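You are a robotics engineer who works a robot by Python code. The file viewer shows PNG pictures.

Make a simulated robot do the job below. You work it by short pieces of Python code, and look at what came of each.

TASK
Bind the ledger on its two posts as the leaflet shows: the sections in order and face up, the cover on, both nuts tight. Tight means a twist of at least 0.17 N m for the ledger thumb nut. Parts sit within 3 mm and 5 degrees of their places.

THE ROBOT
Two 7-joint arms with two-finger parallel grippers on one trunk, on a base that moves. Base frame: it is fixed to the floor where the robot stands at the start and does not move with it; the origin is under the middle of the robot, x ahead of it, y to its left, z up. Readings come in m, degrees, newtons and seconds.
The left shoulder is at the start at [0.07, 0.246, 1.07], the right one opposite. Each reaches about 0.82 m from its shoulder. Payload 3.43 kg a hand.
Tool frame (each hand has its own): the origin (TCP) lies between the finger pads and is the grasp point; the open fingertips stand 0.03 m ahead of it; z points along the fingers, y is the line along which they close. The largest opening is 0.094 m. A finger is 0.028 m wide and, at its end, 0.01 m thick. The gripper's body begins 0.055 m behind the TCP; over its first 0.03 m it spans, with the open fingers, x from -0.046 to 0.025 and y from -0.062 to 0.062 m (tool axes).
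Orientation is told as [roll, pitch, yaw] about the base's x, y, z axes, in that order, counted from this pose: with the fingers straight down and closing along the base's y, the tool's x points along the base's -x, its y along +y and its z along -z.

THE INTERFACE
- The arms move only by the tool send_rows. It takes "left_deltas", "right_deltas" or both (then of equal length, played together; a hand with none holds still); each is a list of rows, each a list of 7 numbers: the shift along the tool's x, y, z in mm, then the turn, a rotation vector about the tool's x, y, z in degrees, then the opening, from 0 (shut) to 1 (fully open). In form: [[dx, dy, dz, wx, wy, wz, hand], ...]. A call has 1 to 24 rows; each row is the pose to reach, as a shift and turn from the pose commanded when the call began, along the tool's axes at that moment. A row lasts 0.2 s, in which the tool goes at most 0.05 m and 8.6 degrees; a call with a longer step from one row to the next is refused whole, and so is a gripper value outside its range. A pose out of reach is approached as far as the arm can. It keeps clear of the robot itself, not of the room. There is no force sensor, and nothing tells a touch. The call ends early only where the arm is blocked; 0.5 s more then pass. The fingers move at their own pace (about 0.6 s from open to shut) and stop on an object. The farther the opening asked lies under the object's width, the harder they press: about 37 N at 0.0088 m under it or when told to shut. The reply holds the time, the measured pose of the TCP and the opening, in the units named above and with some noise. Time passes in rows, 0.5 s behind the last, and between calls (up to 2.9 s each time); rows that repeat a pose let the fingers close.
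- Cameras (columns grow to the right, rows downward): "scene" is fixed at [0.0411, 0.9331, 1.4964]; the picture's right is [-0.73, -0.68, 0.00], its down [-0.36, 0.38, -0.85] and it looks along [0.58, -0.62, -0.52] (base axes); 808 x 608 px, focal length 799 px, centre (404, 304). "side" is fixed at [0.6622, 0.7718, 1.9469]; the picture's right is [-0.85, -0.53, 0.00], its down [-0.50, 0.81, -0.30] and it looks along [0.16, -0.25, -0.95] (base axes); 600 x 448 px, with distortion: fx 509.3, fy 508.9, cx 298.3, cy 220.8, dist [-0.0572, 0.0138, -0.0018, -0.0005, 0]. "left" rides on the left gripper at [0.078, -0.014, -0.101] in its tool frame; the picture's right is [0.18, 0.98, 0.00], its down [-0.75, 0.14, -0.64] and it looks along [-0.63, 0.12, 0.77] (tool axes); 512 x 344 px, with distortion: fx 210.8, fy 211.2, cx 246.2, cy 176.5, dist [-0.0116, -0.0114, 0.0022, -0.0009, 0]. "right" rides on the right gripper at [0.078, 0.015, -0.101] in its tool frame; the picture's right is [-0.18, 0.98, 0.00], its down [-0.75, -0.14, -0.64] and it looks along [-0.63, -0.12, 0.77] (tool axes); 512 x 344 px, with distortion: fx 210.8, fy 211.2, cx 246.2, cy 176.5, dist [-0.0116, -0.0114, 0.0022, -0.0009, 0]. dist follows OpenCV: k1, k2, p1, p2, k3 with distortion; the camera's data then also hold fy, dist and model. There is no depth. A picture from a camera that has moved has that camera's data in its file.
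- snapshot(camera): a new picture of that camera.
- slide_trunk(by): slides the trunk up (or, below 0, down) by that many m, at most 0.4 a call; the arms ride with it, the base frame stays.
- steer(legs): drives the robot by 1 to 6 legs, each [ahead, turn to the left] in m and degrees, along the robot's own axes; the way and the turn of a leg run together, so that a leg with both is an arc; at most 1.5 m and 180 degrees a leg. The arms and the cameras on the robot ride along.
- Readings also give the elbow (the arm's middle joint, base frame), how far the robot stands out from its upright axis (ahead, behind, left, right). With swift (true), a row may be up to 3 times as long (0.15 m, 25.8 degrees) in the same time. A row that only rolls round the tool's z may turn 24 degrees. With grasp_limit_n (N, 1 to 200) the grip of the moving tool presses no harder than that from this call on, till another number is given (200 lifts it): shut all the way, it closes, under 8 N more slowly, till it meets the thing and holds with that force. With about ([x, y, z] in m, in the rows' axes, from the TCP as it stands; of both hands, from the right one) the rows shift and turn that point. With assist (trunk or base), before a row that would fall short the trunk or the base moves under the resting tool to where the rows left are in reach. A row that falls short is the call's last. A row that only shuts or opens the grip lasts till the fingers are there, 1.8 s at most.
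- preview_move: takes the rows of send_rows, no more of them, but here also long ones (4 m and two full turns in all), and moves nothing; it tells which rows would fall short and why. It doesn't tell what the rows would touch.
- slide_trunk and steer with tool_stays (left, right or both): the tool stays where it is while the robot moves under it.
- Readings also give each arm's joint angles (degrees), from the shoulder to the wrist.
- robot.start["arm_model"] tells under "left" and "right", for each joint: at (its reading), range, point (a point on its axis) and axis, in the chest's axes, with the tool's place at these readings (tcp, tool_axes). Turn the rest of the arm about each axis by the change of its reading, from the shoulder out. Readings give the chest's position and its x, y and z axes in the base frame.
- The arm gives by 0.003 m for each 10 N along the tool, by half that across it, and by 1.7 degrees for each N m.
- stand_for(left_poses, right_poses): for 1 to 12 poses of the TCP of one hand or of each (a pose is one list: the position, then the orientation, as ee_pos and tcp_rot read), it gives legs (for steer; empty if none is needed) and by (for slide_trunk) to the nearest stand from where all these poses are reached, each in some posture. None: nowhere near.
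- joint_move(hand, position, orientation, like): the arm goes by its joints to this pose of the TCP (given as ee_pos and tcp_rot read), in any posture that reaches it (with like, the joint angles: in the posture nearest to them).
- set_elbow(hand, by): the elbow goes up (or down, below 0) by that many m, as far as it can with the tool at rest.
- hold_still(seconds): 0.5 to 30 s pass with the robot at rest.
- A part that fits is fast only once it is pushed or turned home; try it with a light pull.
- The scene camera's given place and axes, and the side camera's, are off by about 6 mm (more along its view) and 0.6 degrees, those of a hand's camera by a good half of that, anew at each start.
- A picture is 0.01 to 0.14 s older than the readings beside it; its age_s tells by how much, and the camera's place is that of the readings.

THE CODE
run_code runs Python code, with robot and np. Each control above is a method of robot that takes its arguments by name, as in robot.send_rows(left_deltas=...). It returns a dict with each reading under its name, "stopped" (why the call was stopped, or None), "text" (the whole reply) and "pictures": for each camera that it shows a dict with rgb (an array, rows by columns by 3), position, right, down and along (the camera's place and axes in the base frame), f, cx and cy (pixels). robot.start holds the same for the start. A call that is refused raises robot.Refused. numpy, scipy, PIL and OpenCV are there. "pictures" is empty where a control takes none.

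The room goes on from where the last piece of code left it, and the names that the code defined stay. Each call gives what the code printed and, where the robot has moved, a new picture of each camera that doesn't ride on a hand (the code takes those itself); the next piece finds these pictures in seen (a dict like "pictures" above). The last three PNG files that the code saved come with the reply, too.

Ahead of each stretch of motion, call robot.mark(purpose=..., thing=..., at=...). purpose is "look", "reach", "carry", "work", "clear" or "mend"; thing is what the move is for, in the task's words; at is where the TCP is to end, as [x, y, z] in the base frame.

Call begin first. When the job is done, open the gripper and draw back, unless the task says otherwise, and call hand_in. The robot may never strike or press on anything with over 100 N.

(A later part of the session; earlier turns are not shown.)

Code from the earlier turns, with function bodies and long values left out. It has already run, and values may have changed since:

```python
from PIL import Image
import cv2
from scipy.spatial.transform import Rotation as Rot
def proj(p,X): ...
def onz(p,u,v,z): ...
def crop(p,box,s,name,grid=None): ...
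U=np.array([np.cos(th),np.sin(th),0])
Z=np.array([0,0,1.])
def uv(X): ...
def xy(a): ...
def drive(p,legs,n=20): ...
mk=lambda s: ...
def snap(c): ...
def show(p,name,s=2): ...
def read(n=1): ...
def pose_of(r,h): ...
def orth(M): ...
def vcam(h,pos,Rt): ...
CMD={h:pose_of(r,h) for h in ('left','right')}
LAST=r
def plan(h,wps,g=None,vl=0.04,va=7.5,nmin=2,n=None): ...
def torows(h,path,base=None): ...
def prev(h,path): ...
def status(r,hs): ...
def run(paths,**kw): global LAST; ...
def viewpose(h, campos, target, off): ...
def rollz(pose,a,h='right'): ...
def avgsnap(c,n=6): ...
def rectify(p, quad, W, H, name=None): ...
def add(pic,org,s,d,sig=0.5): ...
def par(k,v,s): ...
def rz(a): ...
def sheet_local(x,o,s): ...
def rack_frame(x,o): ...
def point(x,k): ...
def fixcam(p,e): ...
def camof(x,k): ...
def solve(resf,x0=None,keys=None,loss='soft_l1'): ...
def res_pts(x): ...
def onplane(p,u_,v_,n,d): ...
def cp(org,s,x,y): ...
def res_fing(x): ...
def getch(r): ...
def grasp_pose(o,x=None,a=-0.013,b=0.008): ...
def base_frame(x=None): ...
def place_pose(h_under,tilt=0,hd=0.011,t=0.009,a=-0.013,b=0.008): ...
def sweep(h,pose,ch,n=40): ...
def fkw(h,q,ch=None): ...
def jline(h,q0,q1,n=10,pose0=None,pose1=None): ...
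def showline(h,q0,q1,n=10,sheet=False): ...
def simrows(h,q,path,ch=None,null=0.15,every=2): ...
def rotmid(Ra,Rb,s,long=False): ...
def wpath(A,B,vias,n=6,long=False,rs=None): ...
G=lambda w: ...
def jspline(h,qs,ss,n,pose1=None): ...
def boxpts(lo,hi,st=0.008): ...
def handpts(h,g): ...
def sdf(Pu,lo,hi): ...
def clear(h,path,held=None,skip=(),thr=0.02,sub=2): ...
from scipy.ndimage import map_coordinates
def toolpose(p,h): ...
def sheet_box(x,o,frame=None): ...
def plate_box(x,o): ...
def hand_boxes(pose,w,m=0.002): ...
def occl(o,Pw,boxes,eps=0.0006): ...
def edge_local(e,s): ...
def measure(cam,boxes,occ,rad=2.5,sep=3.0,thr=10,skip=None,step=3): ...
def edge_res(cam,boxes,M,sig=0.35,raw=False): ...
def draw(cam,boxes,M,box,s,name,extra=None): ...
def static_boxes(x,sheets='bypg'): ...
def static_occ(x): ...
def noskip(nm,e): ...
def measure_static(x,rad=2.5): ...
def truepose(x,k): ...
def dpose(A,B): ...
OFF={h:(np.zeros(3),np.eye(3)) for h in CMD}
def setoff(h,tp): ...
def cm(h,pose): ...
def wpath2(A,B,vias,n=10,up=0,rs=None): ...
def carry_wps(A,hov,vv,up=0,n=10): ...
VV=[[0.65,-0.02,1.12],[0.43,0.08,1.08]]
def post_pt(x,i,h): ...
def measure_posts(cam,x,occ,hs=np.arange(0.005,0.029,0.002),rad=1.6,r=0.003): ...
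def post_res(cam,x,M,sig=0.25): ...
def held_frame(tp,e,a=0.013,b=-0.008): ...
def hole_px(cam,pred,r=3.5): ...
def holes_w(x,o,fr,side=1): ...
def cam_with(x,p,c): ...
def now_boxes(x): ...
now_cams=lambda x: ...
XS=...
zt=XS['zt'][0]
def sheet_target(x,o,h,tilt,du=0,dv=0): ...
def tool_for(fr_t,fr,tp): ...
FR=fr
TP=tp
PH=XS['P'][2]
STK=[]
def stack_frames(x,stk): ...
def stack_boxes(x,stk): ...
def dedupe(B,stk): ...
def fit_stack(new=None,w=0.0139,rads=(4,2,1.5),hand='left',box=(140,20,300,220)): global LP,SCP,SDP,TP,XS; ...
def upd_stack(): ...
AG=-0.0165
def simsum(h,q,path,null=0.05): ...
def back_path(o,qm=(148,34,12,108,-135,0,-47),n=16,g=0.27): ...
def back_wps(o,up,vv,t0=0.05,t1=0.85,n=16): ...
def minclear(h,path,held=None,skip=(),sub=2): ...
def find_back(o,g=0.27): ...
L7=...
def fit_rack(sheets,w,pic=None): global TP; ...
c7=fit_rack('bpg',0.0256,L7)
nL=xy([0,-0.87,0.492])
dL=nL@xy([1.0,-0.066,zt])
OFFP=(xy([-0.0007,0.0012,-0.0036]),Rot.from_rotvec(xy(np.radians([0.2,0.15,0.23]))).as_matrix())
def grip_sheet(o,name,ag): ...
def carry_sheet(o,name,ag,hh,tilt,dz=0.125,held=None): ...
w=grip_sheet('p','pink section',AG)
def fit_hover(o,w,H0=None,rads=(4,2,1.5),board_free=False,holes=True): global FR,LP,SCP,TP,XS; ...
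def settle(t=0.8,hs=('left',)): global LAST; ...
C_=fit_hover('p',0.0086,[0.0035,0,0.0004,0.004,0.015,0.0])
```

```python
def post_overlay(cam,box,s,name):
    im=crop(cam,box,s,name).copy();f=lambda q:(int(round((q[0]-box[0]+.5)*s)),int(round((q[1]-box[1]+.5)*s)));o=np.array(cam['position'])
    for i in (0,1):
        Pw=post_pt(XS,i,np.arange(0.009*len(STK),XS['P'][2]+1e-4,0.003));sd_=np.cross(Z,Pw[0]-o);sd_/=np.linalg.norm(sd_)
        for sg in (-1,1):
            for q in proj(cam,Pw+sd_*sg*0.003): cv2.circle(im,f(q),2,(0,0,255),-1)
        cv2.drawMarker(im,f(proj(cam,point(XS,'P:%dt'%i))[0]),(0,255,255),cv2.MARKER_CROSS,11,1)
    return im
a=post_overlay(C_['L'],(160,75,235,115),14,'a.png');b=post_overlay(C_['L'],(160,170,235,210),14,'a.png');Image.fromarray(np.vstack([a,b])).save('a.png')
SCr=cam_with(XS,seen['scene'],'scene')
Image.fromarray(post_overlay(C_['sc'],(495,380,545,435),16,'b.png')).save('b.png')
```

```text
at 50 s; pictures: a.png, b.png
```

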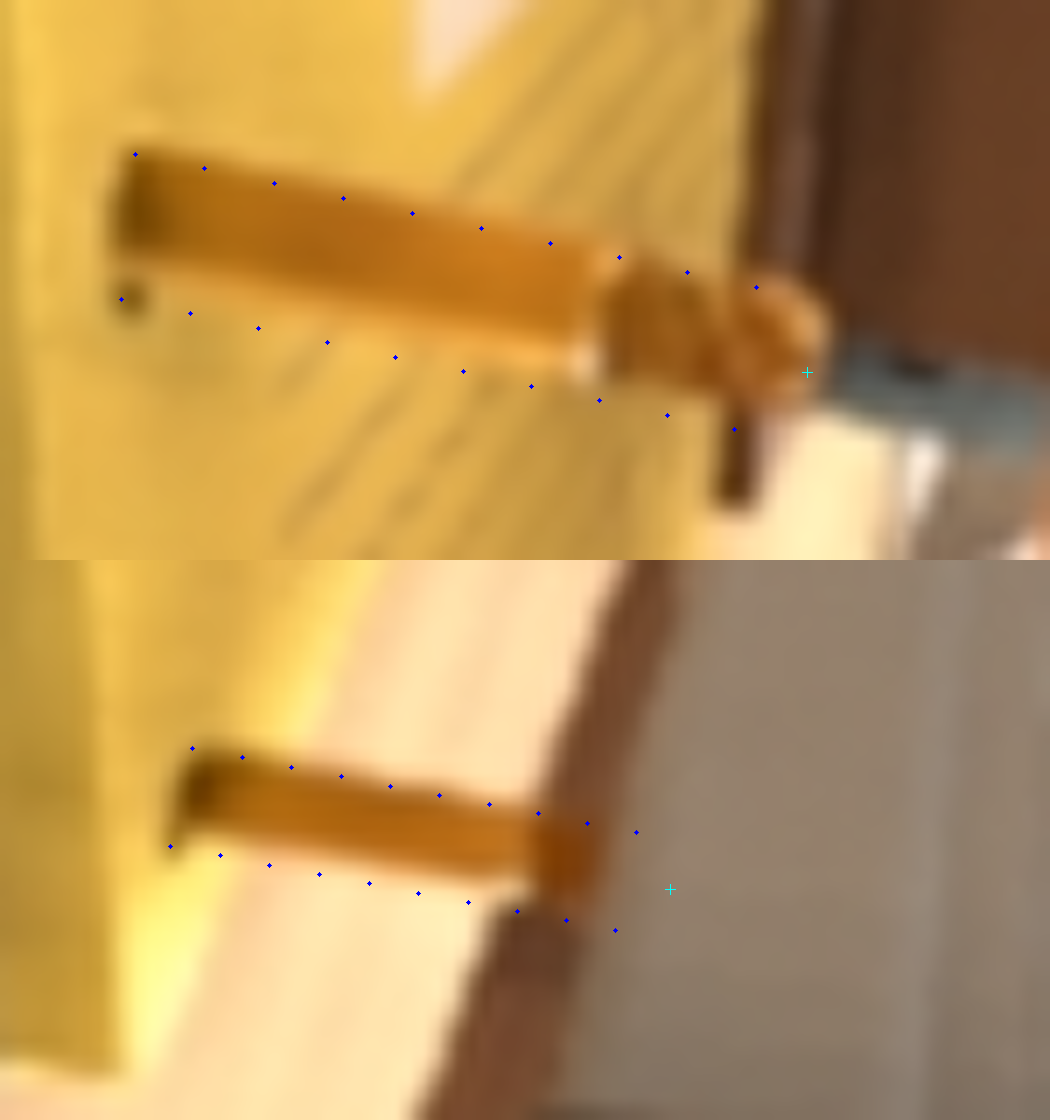

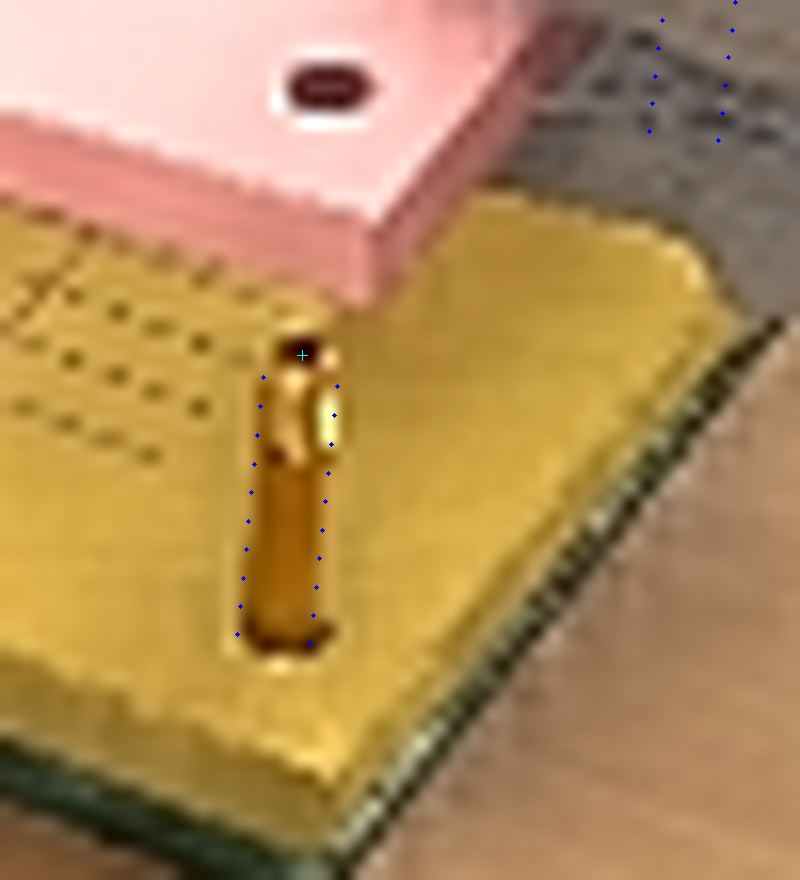

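```python
def sil_pts(x,cam,i,hs,sg,r=0.003):
    Pw=post_pt(x,i,hs);sd_=np.cross(Z,Pw[0]-np.array(cam['position']));sd_/=np.linalg.norm(sd_);return Pw+sd_*sg*r
def measure_sil(cam,x,occ,hs,sides,rad):
    img=cam['rgb'].astype(float);out=[]
    for i in (0,1):
      for sg in sides:
        Pw=sil_pts(x,cam,i,hs,sg);vis=~occl(np.array(cam['position']),Pw,occ);px=proj(cam,Pw);tg=px[-1]-px[0];tg/=np.linalg.norm(tg);n=np.array([-tg[1],tg[0]]);rec=[]
        for k in np.where(vis)[0]:
            offs=np.arange(-rad-1,rad+1.01,0.25);q=px[k]+offs[:,None,None]*n+np.array([-.7,0,.7])[None,:,None]*tg
            pr=np.stack([map_coordinates(img[...,c_],[q[...,1],q[...,0]],order=1).mean(1) for c_ in range(3)],1)
            g=np.linalg.norm(pr[4:]-pr[:-4],axis=1);oo=offs[2:-2];j=np.argmax(g)
            if g[j]<15 or j<2 or j>len(g)-3: continue
            w=np.clip(g-0.6*g[j],0,None)*(np.abs(oo-oo[j])<1.6);rec.append((hs[k],px[k]+n*(w*oo).sum()/w.sum()))
        if len(rec)>=2: out.append((i,sg,np.array([a[0] for a in rec]),np.array([a[1] for a in rec]),n))
    return out
def sil_res(cam,x,M,sig): return np.concatenate([np.zeros(0)]+[((proj(cam,sil_pts(x,cam,i,hs,sg))-ob)@n)/sig/np.sqrt(1+len(hs)/3) for i,sg,hs,ob,n in M])
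def fit_hover(o,w,H0=None,rads=(4,2,1.5),holes=True,reuse=False):
    global XS,FR,TP,LP,SCP,SDP
    x=dict(XS)
    if not reuse: LP=avgsnap('left',4);SCP=avgsnap('scene',3);SDP=avgsnap('side',3)
    par('pic_h',np.zeros(6),[.0012]*3+[.0015]*3);x['pic_h']=np.zeros(6)
    par('dB',np.zeros(3),[.0004,.0004,.003]);x['dB']=np.zeros(3);B0=x['B'].copy()
    for s_ in STK: par('s_'+s_,x['s_'+s_],[.0005,.0005,.005])
    if H0 is not None: x['H']=np.array(H0,float);par('H',H0,[.003,.003,.0005,.01,.02,.02])
    def st(x):
        x=dict(x);b=B0.copy();b[:3]+=x['dB'];x['B']=b
        tp=toolpose(fixcam(LP,x['pic_h']),'left');fr=held_frame(tp,x['H'])
        B=stack_boxes(x,STK);B['H']=sheet_box(x,o,fr)
        return x,tp,fr,B,{'sc':cam_with(x,SCP,'scene'),'sd':cam_with(x,SDP,'side'),'L':fixcam(LP,x['cam_left']+x['pic_h'])}
    for it,rad in enumerate(rads):
        xx,tp,fr,B,C_=st(x);hb=hand_boxes(tp,w,0.002);so=static_occ(xx)
        MN={k:measure(c,B,so+hb,rad=rad if k=='L' else min(rad,2.5),sep=(3.0 if k=='L' else 2.2) if o!='g' else (3.0 if k=='L' else 1.8)) for k,c in C_.items()}
        HO={k:np.array([hole_px(C_[k],q,3.5 if k=='sc' else 2.2) for q in proj(C_[k],holes_w(xx,o,fr))]) for k in ('sc','sd')} if (holes and (fr[0][2]-base_frame(xx)[0][2])>0.043) else {}
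        hs=np.arange(0.009*len(STK)+0.002,0.0295,0.001)
        MQ=measure_sil(C_['L'],xx,hb+[B['H']],hs,(1,),max(rad,2)) if len(hs)>2 else []
        MP=measure_posts(C_['sc'],xx,hb+list(B.values()),np.arange(0.009*len(STK)+0.004,0.036,0.0015)) if len(STK)<3 else []
        def res(x):
            xx,tp,fr,B,C_=st(x);s=0.35 if it else 1.5
            return np.concatenate([edge_res(C_[k],B,MN[k],s) for k in MN]+[((proj(C_[k],holes_w(xx,o,fr))-HO[k])/(0.2 if it else 1)).ravel() for k in HO]+[sil_res(C_['L'],xx,MQ,0.15 if it else 1),post_res(C_['sc'],xx,MP,0.2)])
        x,SD=solve(res,x,keys=['H','pic_h','dB']+['s_'+s_ for s_ in STK],loss='linear')
    xx,tp,fr,B,C_=st(x);XS=xx;FR=fr;TP=tp
    tops=np.array([point(xx,'P:%dt'%i) for i in (0,1)]);hb_=holes_w(xx,o,fr,-1)
    print('H',x['H'],'pic',x['pic_h'],'board moved',x['dB'],{s_:x['s_'+s_] for s_ in STK})
    print('med res',{k:(len(d:=edge_res(C_[k],B,MN[k],raw=True)),round(float(np.median(np.abs(d))),2) if len(d) else 0) for k in MN},'holes',{k:(proj(C_[k],holes_w(xx,o,fr))-HO[k]).round(2).tolist() for k in HO},'sil',[(m[0],len(m[2]),round(float(np.mean(sil_res(C_['L'],xx,[m],1)*np.sqrt(1+len(m[2])/3))),2)) for m in MQ])
    Rl=base_frame(xx)[1].T@fr[1]
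    print('hole(under)-posttop mm',(uv(hb_-tops)*1000).round(2).tolist(),'roll,pitch,yaw',np.degrees(Rot.from_matrix(Rl).as_rotvec()).round(2),'true-cmd',dpose(tp,CMD['left']))
    print('body corner uv',uv(tp[0]+tp[1]@[0,-.047,-.057]),'finger tip low',uv(tp[0]+tp[1]@[0,-w/2-.0105,.028]))
    draw(C_['L'],B,MN['L'],(140,20,300,220),5,'a.png',np.vstack([tops,hb_]));draw(C_['sc'],B,MN['sc'],(395,315,590,450),6,'b.png',np.vstack([holes_w(xx,o,fr),tops]))
    return C_
print(uv(sil_pts(XS,C_['L'],1,np.array([0.02]),1)))
C_=fit_hover('p',0.0086,rads=(2,1.5,1.5),reuse=True)
a=post_overlay(C_['L'],(160,75,235,115),14,'c.png');b=post_overlay(C_['L'],(160,170,235,210),14,'c.png');Image.fromarray(np.vstack([a,b])).save('c.png')
```

```text
[[0.5277 0.1545 0.8217]]
H [ 0.0025  0.0013  0.0009  0.0048  0.0126 -0.0082] pic [ 0.0008 -0.0004 -0.001  -0.0013 -0.0003 -0.0017] board moved [-0.0002  0.0005 -0.0039] {'y': array([-0.0005, -0.0012,  0.0041])}
med res {'sc': (184, 0.53), 'sd': (0, 0), 'L': (265, 0.56)} holes {'sc': [[-0.07, 0.93], [-0.77, 0.82]], 'sd': [[2.07, -4.28], [-0.54, 0.25]]} sil [(0, 19, -0.12), (1, 18, 0.03)]
hole(under)-posttop mm [[-0.84, 1.13, 17.43], [-0.5, 1.13, 17.47]] roll,pitch,yaw [ 0.04  4.66 -0.25] true-cmd (array([-0.2 ,  1.52,  0.99]), array([-0.01,  0.08,  0.25]))
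body corner uv [0.4401 0.1191 0.8206] finger tip low [0.5271 0.1199 0.8469]
at 50 s; pictures: a.png, b.png, c.png
```

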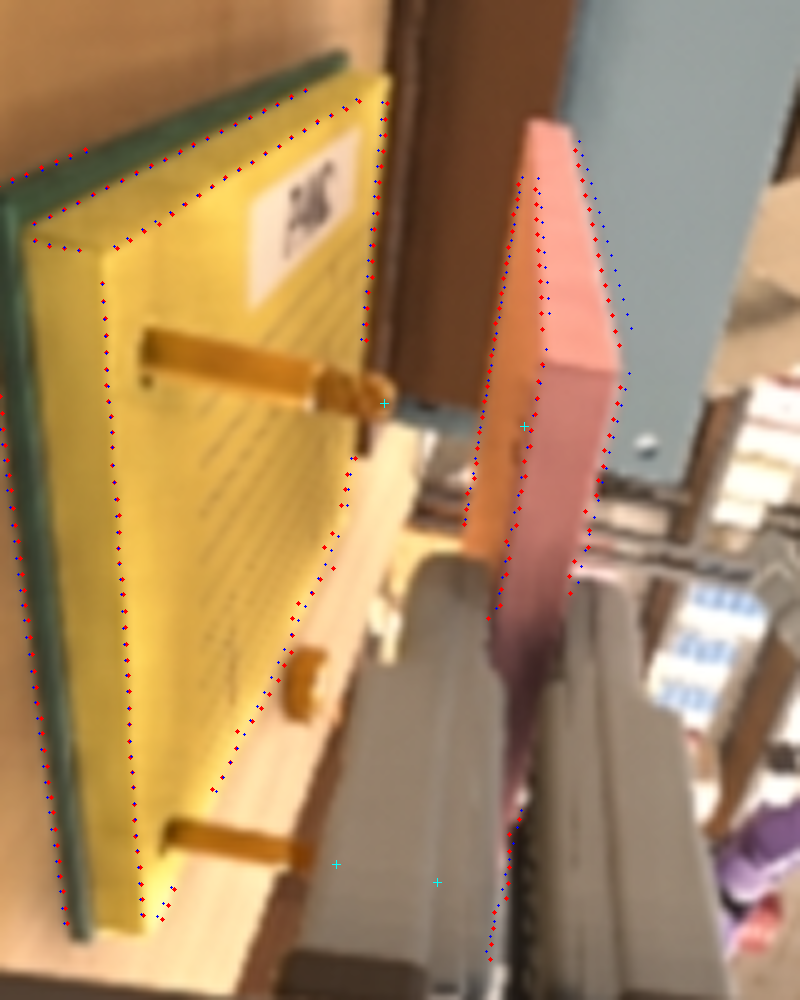

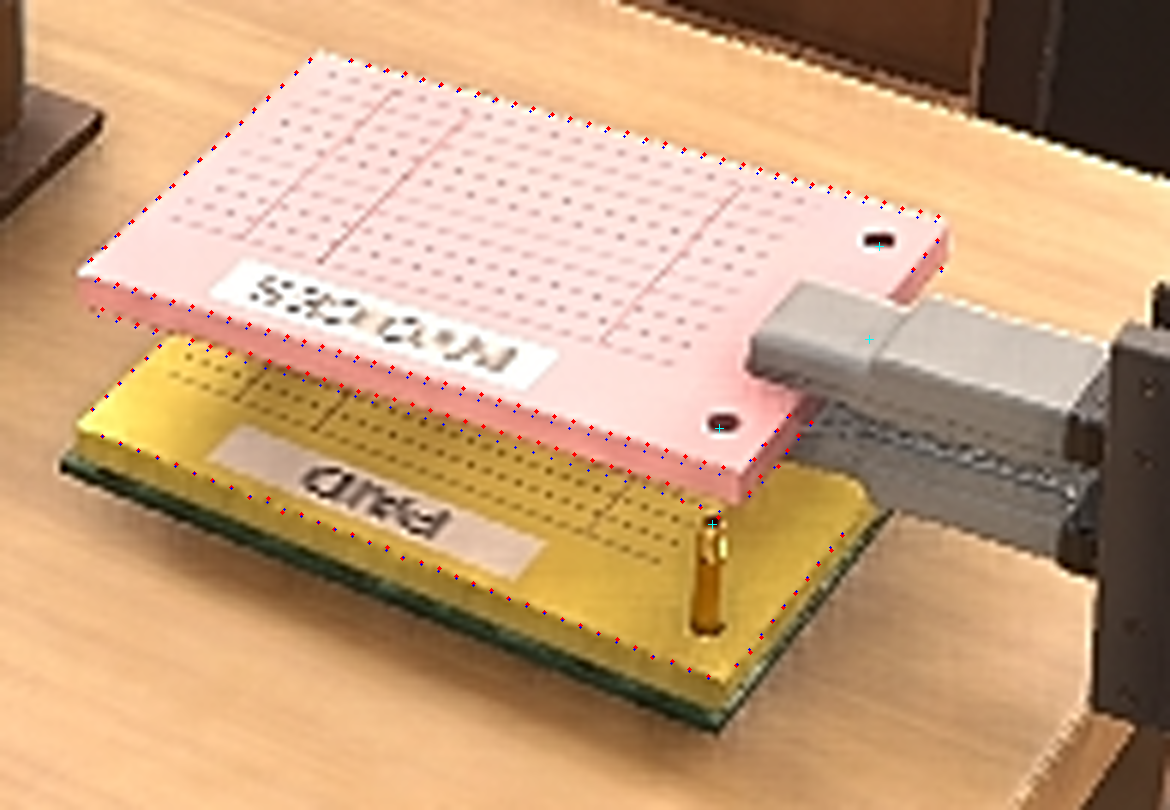

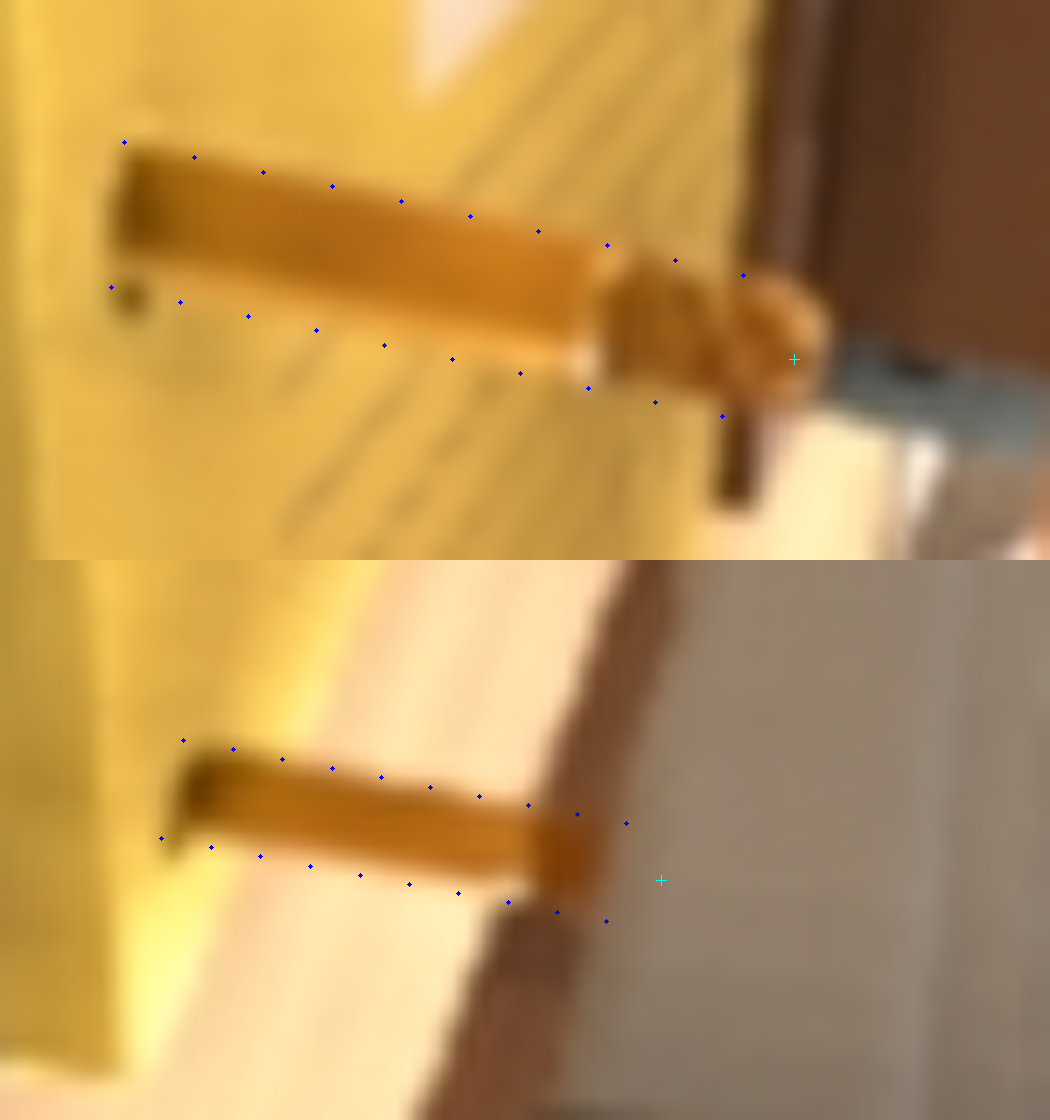

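```python
XS['B'][:3]=[0.514,0.1115,0.0074];XS['s_y']=np.array([-0.0008,-0.0006,0.0014])
C_=fit_hover('p',0.0086,[0.0024,-0.0019,0.0005,0.005,0.013,-0.001],rads=(3,2,1.5))
a=post_overlay(C_['L'],(160,75,235,115),14,'c.png');b=post_overlay(C_['L'],(160,170,235,210),14,'c.png');Image.fromarray(np.vstack([a,b])).save('c.png')
```

```text
H [ 0.002  -0.0017  0.0006  0.0059  0.0131  0.    ] pic [-0.     -0.0009  0.0005 -0.      0.0003 -0.0001] board moved [0.0001 0.     0.0013] {'y': array([-0.0011, -0.0011,  0.0007])}
med res {'sc': (184, 0.12), 'sd': (29, 0.1), 'L': (266, 0.21)} holes {'sc': [[0.27, -0.07], [0.06, -0.24]], 'sd': [[-0.11, 0.08], [-0.13, 0.23]]} sil [(0, 19, 0.02), (1, 18, -0.06)]
hole(under)-posttop mm [[-0.24, -2.29, 16.36], [-0.0, -2.29, 16.46]] roll,pitch,yaw [ 0.08  4.75 -0.16] true-cmd (array([1.12, 0.72, 0.16]), array([-0.07,  0.15,  0.16]))
body corner uv [0.4413 0.1184 0.8199] finger tip low [0.5284 0.119  0.8461]
at 50 s; pictures: a.png, b.png, c.png
```

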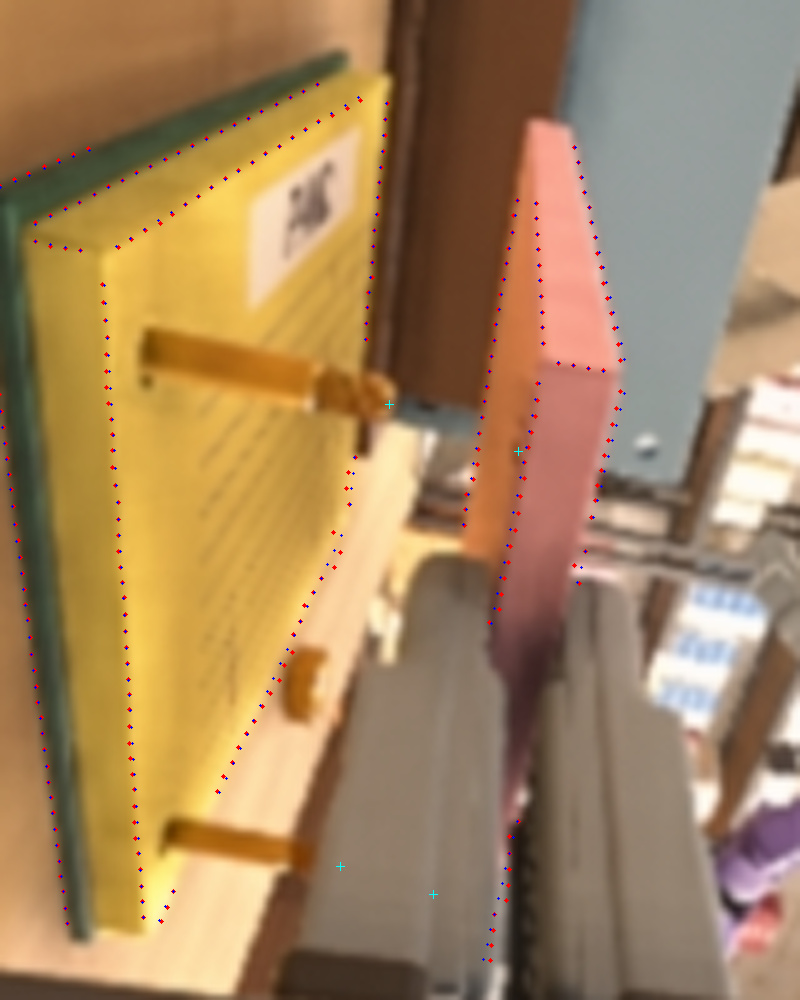

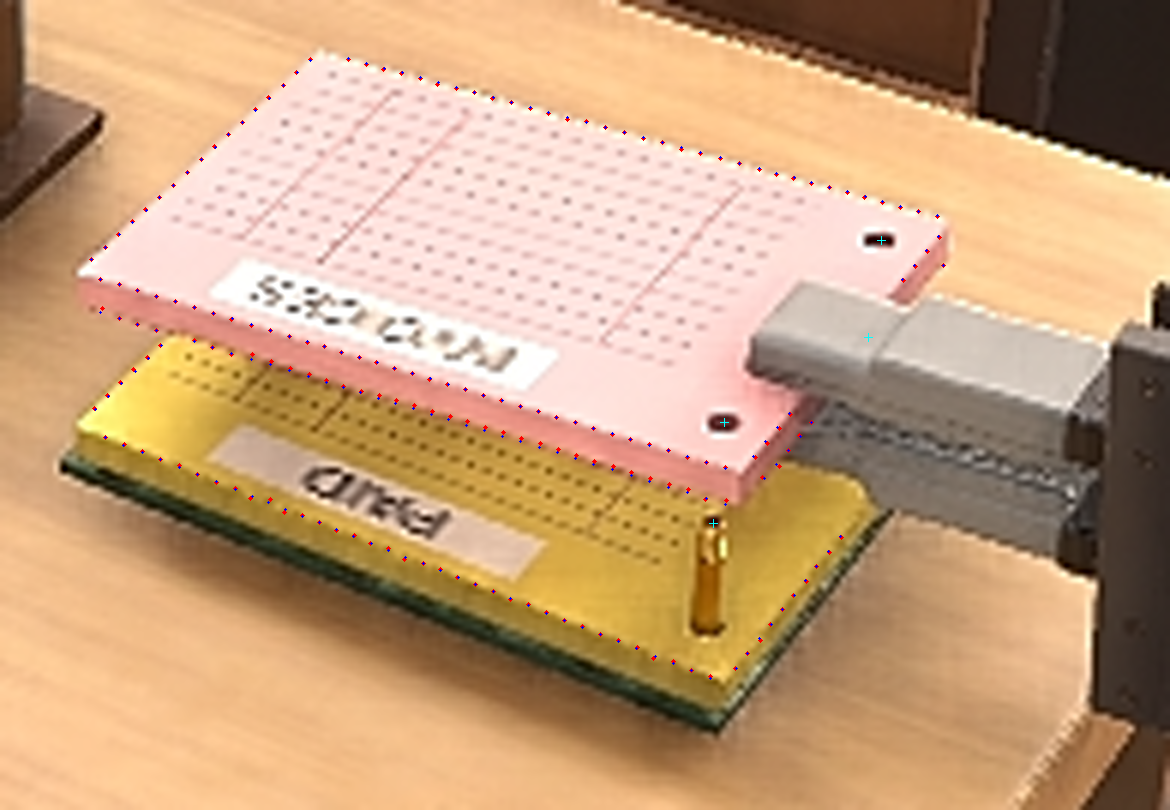

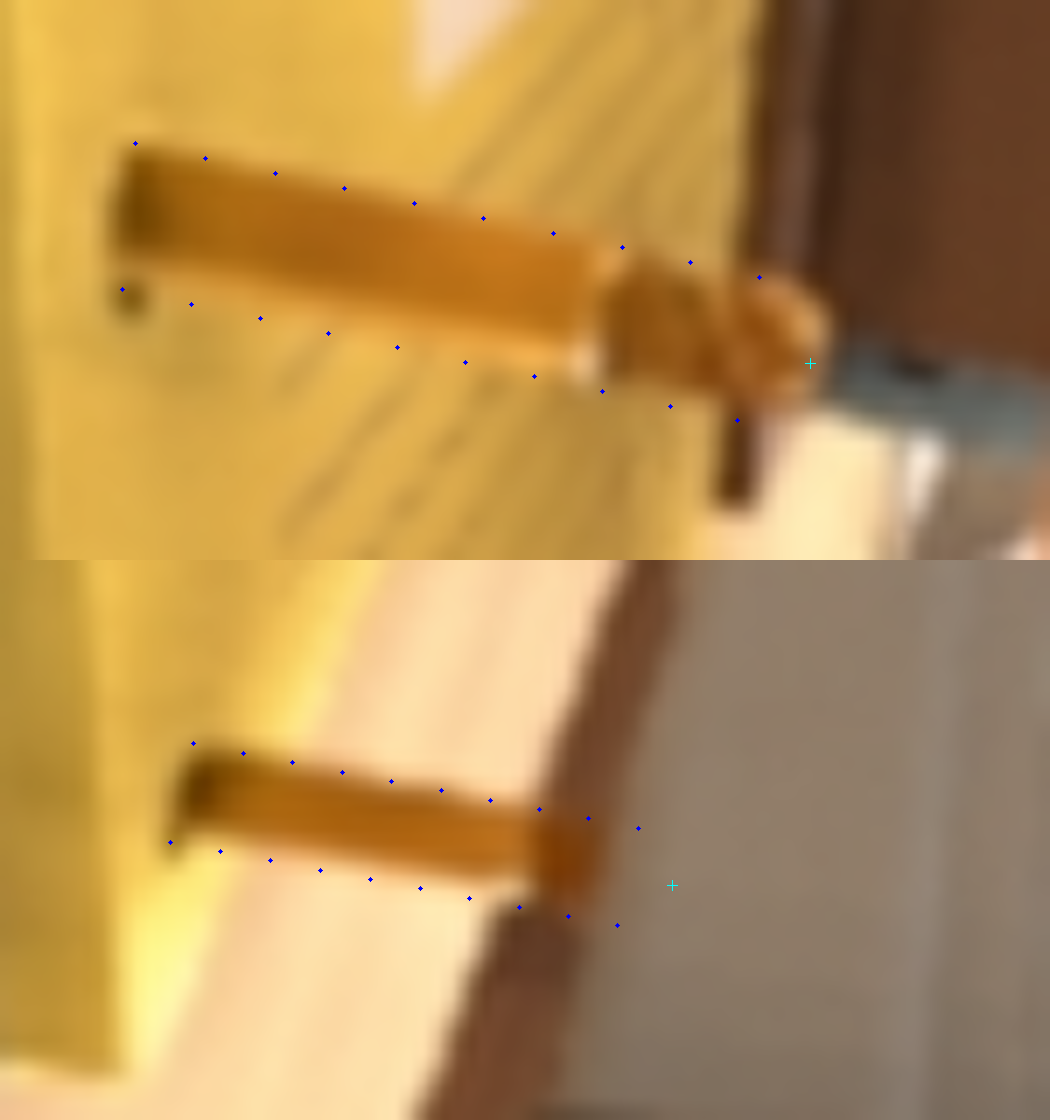

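```python
def goto_sheet(o,seq,g=0.0):
    setoff('left',TP)
    pa=[(*cm('left',tool_for(sheet_target(XS,o,*s),FR,TP)),g) for s in seq]
    return run({'left':pa})
goto_sheet('p',[(PH+0.011,4.4),(PH+0.005,4.0),(PH+0.0025,4.0)])
C_=fit_hover('p',0.0086,rads=(3,1.5))
```

```text
left uv [0.5015 0.1207 0.8485] err mm [1.4 0.3 0.1] rot err [-0.22 -0.3  -0.05] w 0.0086 q [108.4, 45.5, -0.2, 67.3, -155.3, 112.3, -88.9] elbow [ 0.35 -0.1   1.11]
t 51.4 stopped None chest [ 0.6858 -0.512   1.0708] ["left joints allow a turn about the tool's z of: [90.0, -300.0]"]
H [ 0.0023 -0.0018  0.0005  0.0053  0.0121 -0.0018] pic [-0.0001 -0.0016  0.0005 -0.0011  0.0007 -0.0007] board moved [-0.0003  0.0002 -0.0014] {'y': array([-0.0011, -0.0013, -0.0007])}
med res {'sc': (179, 0.18), 'sd': (29, 0.1), 'L': (233, 0.25)} holes {'sc': [[0.05, -0.06], [-0.05, -0.03]], 'sd': [[0.02, -0.0], [0.17, -0.16]]} sil [(0, 5, -0.05), (1, 13, 0.03)]
hole(under)-posttop mm [[0.06, -0.18, 1.47], [0.31, -0.18, 1.27]] roll,pitch,yaw [-0.14  3.68 -0.18] true-cmd (array([ 1.14,  0.87, -1.02]), array([-0.16, -0.11,  0.  ]))
body corner uv [0.4418 0.1206 0.8034] finger tip low [0.5284 0.1213 0.8311]
at 51 s; pictures: scene, side, a.png, b.png
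```

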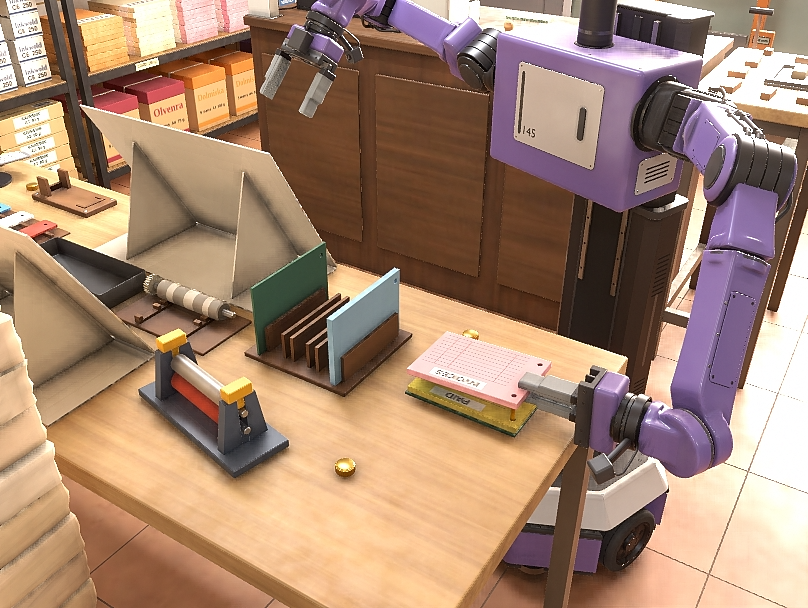

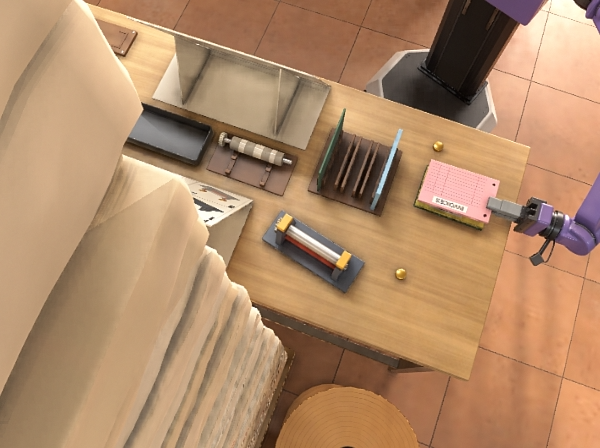

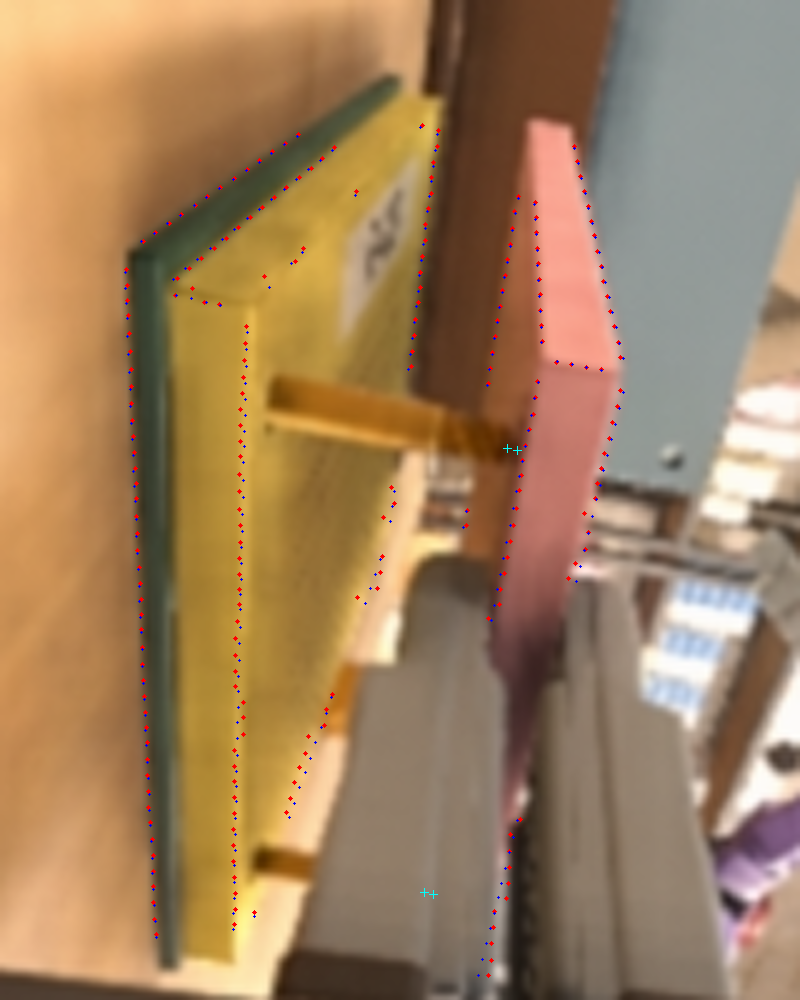

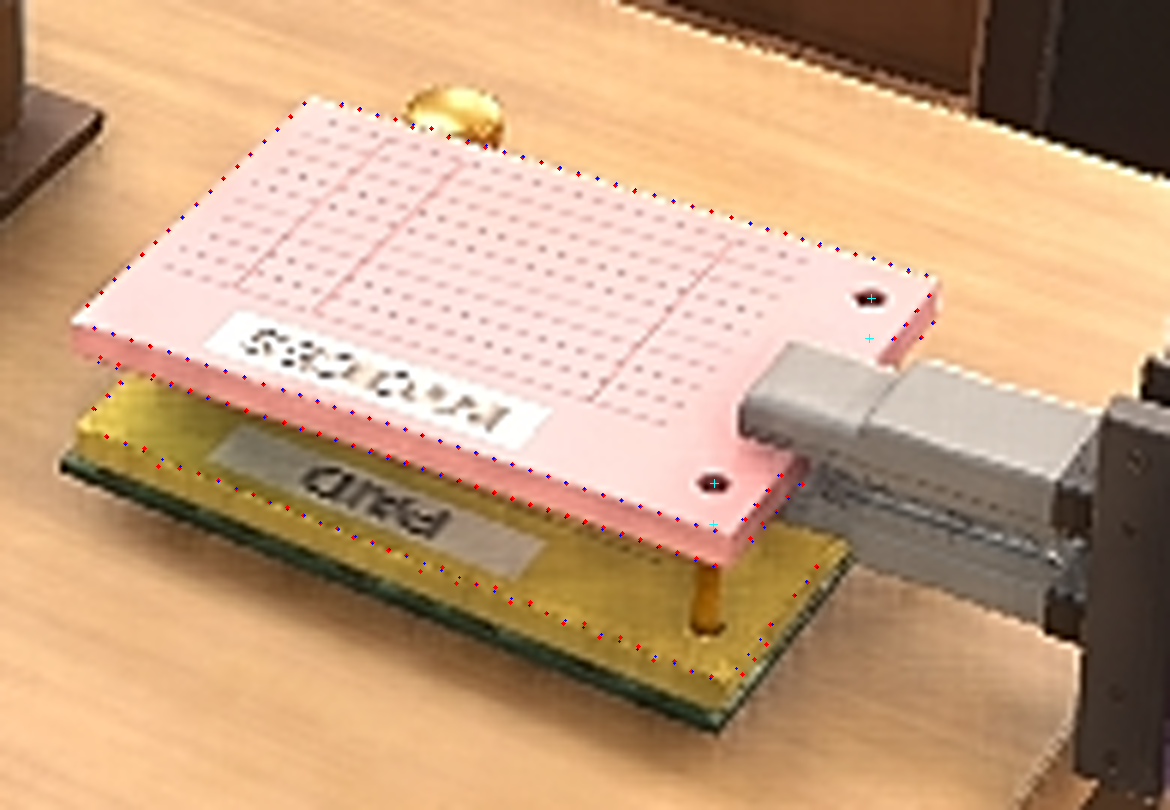

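```python
def zerr(): return (uv(np.array(LAST['left_ee_pos'])-CMD['left'][0])*1000)[2]
z0=zerr()
goto_sheet('p',[(PH-0.002,4.0),(PH-0.007,4.0)])
print(z0,zerr())
if zerr()-z0<2.0:
    pa=[(*cm('left',tool_for(sheet_target(XS,'p',*s),FR,TP)),0.0) for s in [(0.028,4.0),(0.0245,4.0),(0.023,4.0)]]
    run({'left':pa})
C_=fit_hover('p',0.0086,rads=(3,1.5))
```

```text
left uv [0.5017 0.1204 0.8408] err mm [ 2.2 -0.2  0.6] rot err [0.03 0.08 0.16] w 0.0086 q [106.6, 45.4, 0.4, 66.4, -154.5, 111.7, -89.5] elbow [ 0.35 -0.1   1.1 ]
t 52.2 stopped None chest [ 0.6857 -0.5121  1.0707] ["left joints allow a turn about the tool's z of: [90.0, -300.0]"]
0.11346663874167717 0.6060530399253361
left uv [0.5008 0.1209 0.8309] err mm [ 1.3  0.4 -0.6] rot err [ 0.03 -0.12  0.36] w 0.0086 q [104.5, 45.1, 1.3, 65.2, -154.3, 112.1, -90.1] elbow [ 0.35 -0.1   1.1 ]
t 53.3 stopped None chest [ 0.6856 -0.5121  1.0707] ["left joints allow a turn about the tool's z of: [90.0, -300.0]"]
H [ 0.0009 -0.0014  0.0004  0.005   0.0125 -0.0011] pic [ 0.0003 -0.0021  0.0017 -0.0002 -0.0011 -0.0005] board moved [ 0.0005 -0.0001  0.0011] {'y': array([-0.0008, -0.0005, -0.0071])}
med res {'sc': (146, 0.17), 'sd': (29, 0.11), 'L': (151, 0.32)} holes {} sil [(1, 11, -0.09)]
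hole(under)-posttop mm [[-0.53, 0.46, -17.45], [-0.79, 0.46, -17.25]] roll,pitch,yaw [0.14 4.2  0.19] true-cmd (array([ 2.69,  0.78, -2.51]), array([-0.01,  0.06,  0.21]))
body corner uv [0.4425 0.1204 0.7855] finger tip low [0.5293 0.1216 0.8125]
at 53 s; pictures: scene, side, a.png, b.png
```

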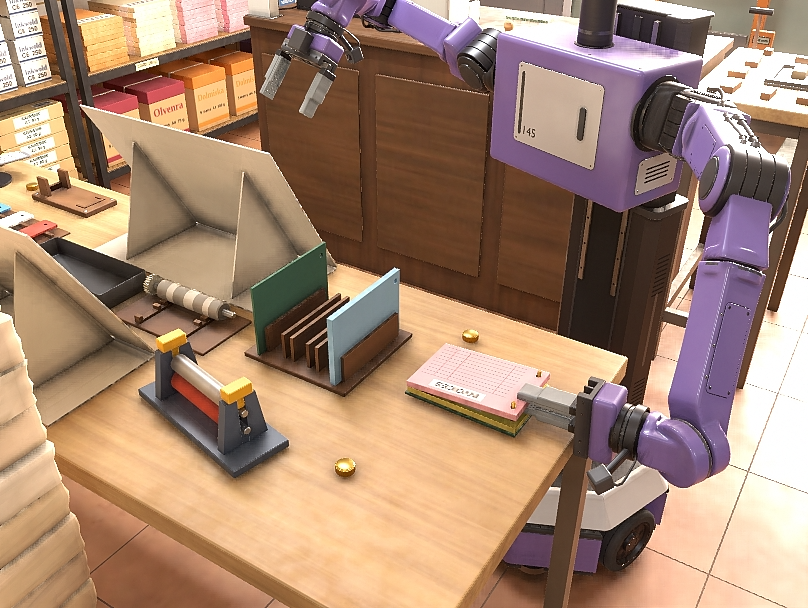

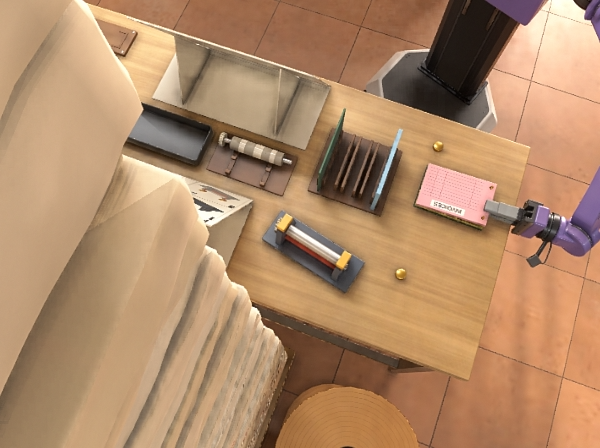

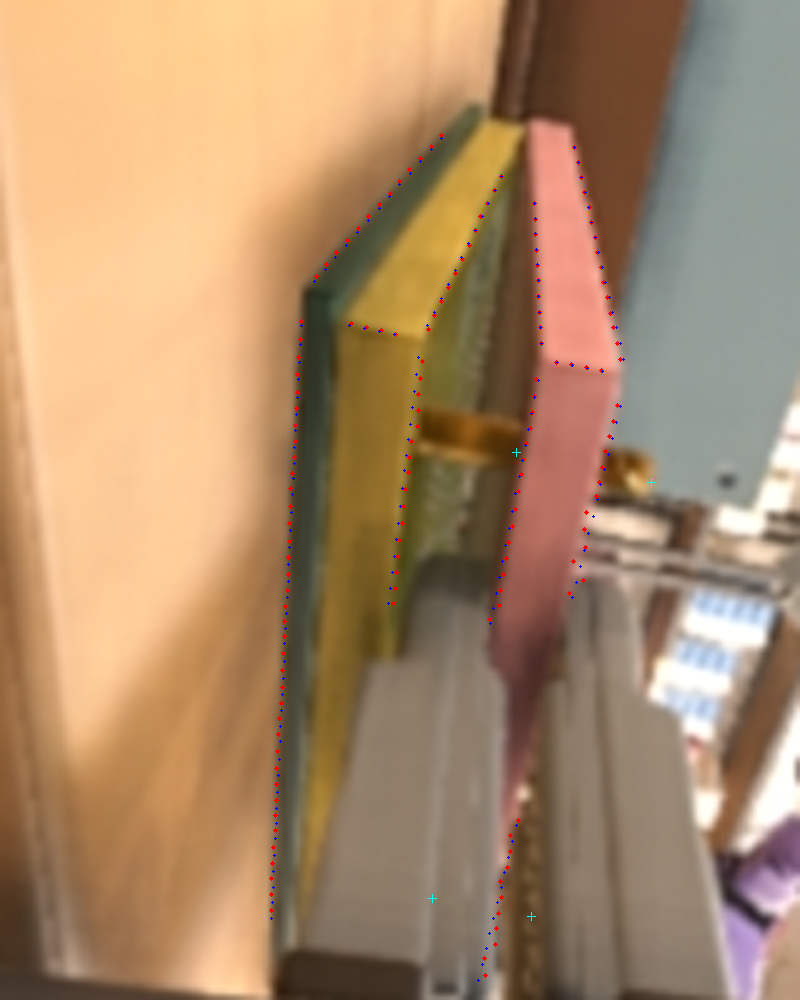

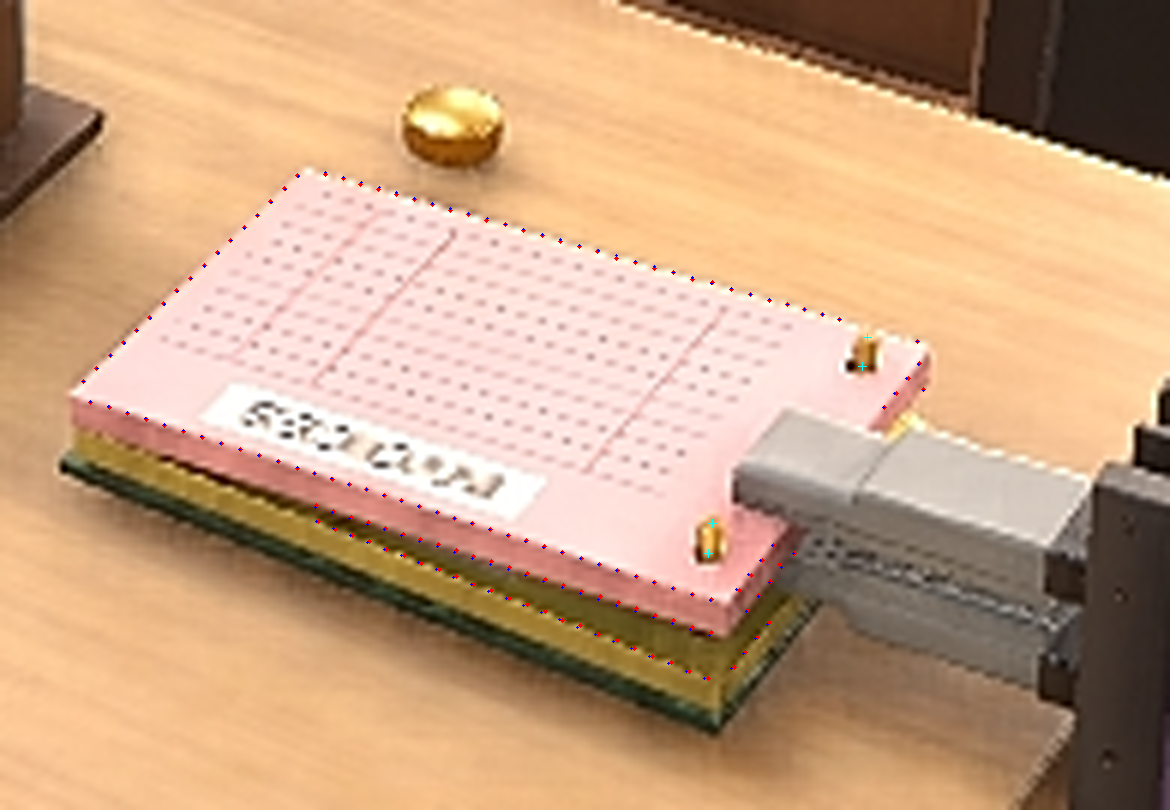

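```python
def release_sheet(name,w=0.013,up=0.001):
    p,R=CMD['left'];g=w/0.094
    robot.mark(purpose="clear",thing=name,at=[float(a) for a in p-U*0.030+Z*0.008])
    p1=p+Z*up
    return run({'left':[(p1,R,g),(p1,R,g),(p1-U*0.005+Z*0.0003,R,g),(p1-U*0.012+Z*0.0006,R,g),(p1-U*0.021+Z*0.002,R,g),(p1-U*0.030+Z*0.007,R,g)]})
release_sheet('pink section')
XS['s_y']=np.array([-0.001,-0.001,0.]);par('s_y',XS['s_y'],[.0007,.0007,.008])
C_=fit_stack('p',w=0.013)
```

```text
left uv [0.4709 0.1206 0.8392] err mm [ 1.4  0.1 -0.3] rot err [ 0.03 -0.02  0.36] w 0.0125 q [104.8, 45.6, -2.9, 62.5, -156.6, 119.0, -92.9] elbow [ 0.35 -0.1   1.09]
t 55.0 stopped None chest [ 0.6859 -0.5132  1.0715] ["left joints allow a turn about the tool's z of: [80.0, -300.0]"]
board [0.5119 0.112  0.0073] moved [-0.0025  0.0004 -0.0012] +- [0.0003 0.0005 0.0048] ts [0.0091] pic [-0.0014  0.     -0.0002 -0.      0.0009  0.0005] {'y': array([-0.001, -0.001,  0.   ]), 'p': array([-0.0004, -0.0002,  0.0008])}
med res {'sc': (126, 0.19), 'sd': (33, 0.08), 'L': (82, 0.08)} {'sc': [(0, 10), (1, 9)], 'L': []} true-cmd (array([ 0.72,  0.9 , -3.05]), array([0.03, 0.14, 0.31]))
at 55 s; pictures: scene, side, a.png, b.png
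```

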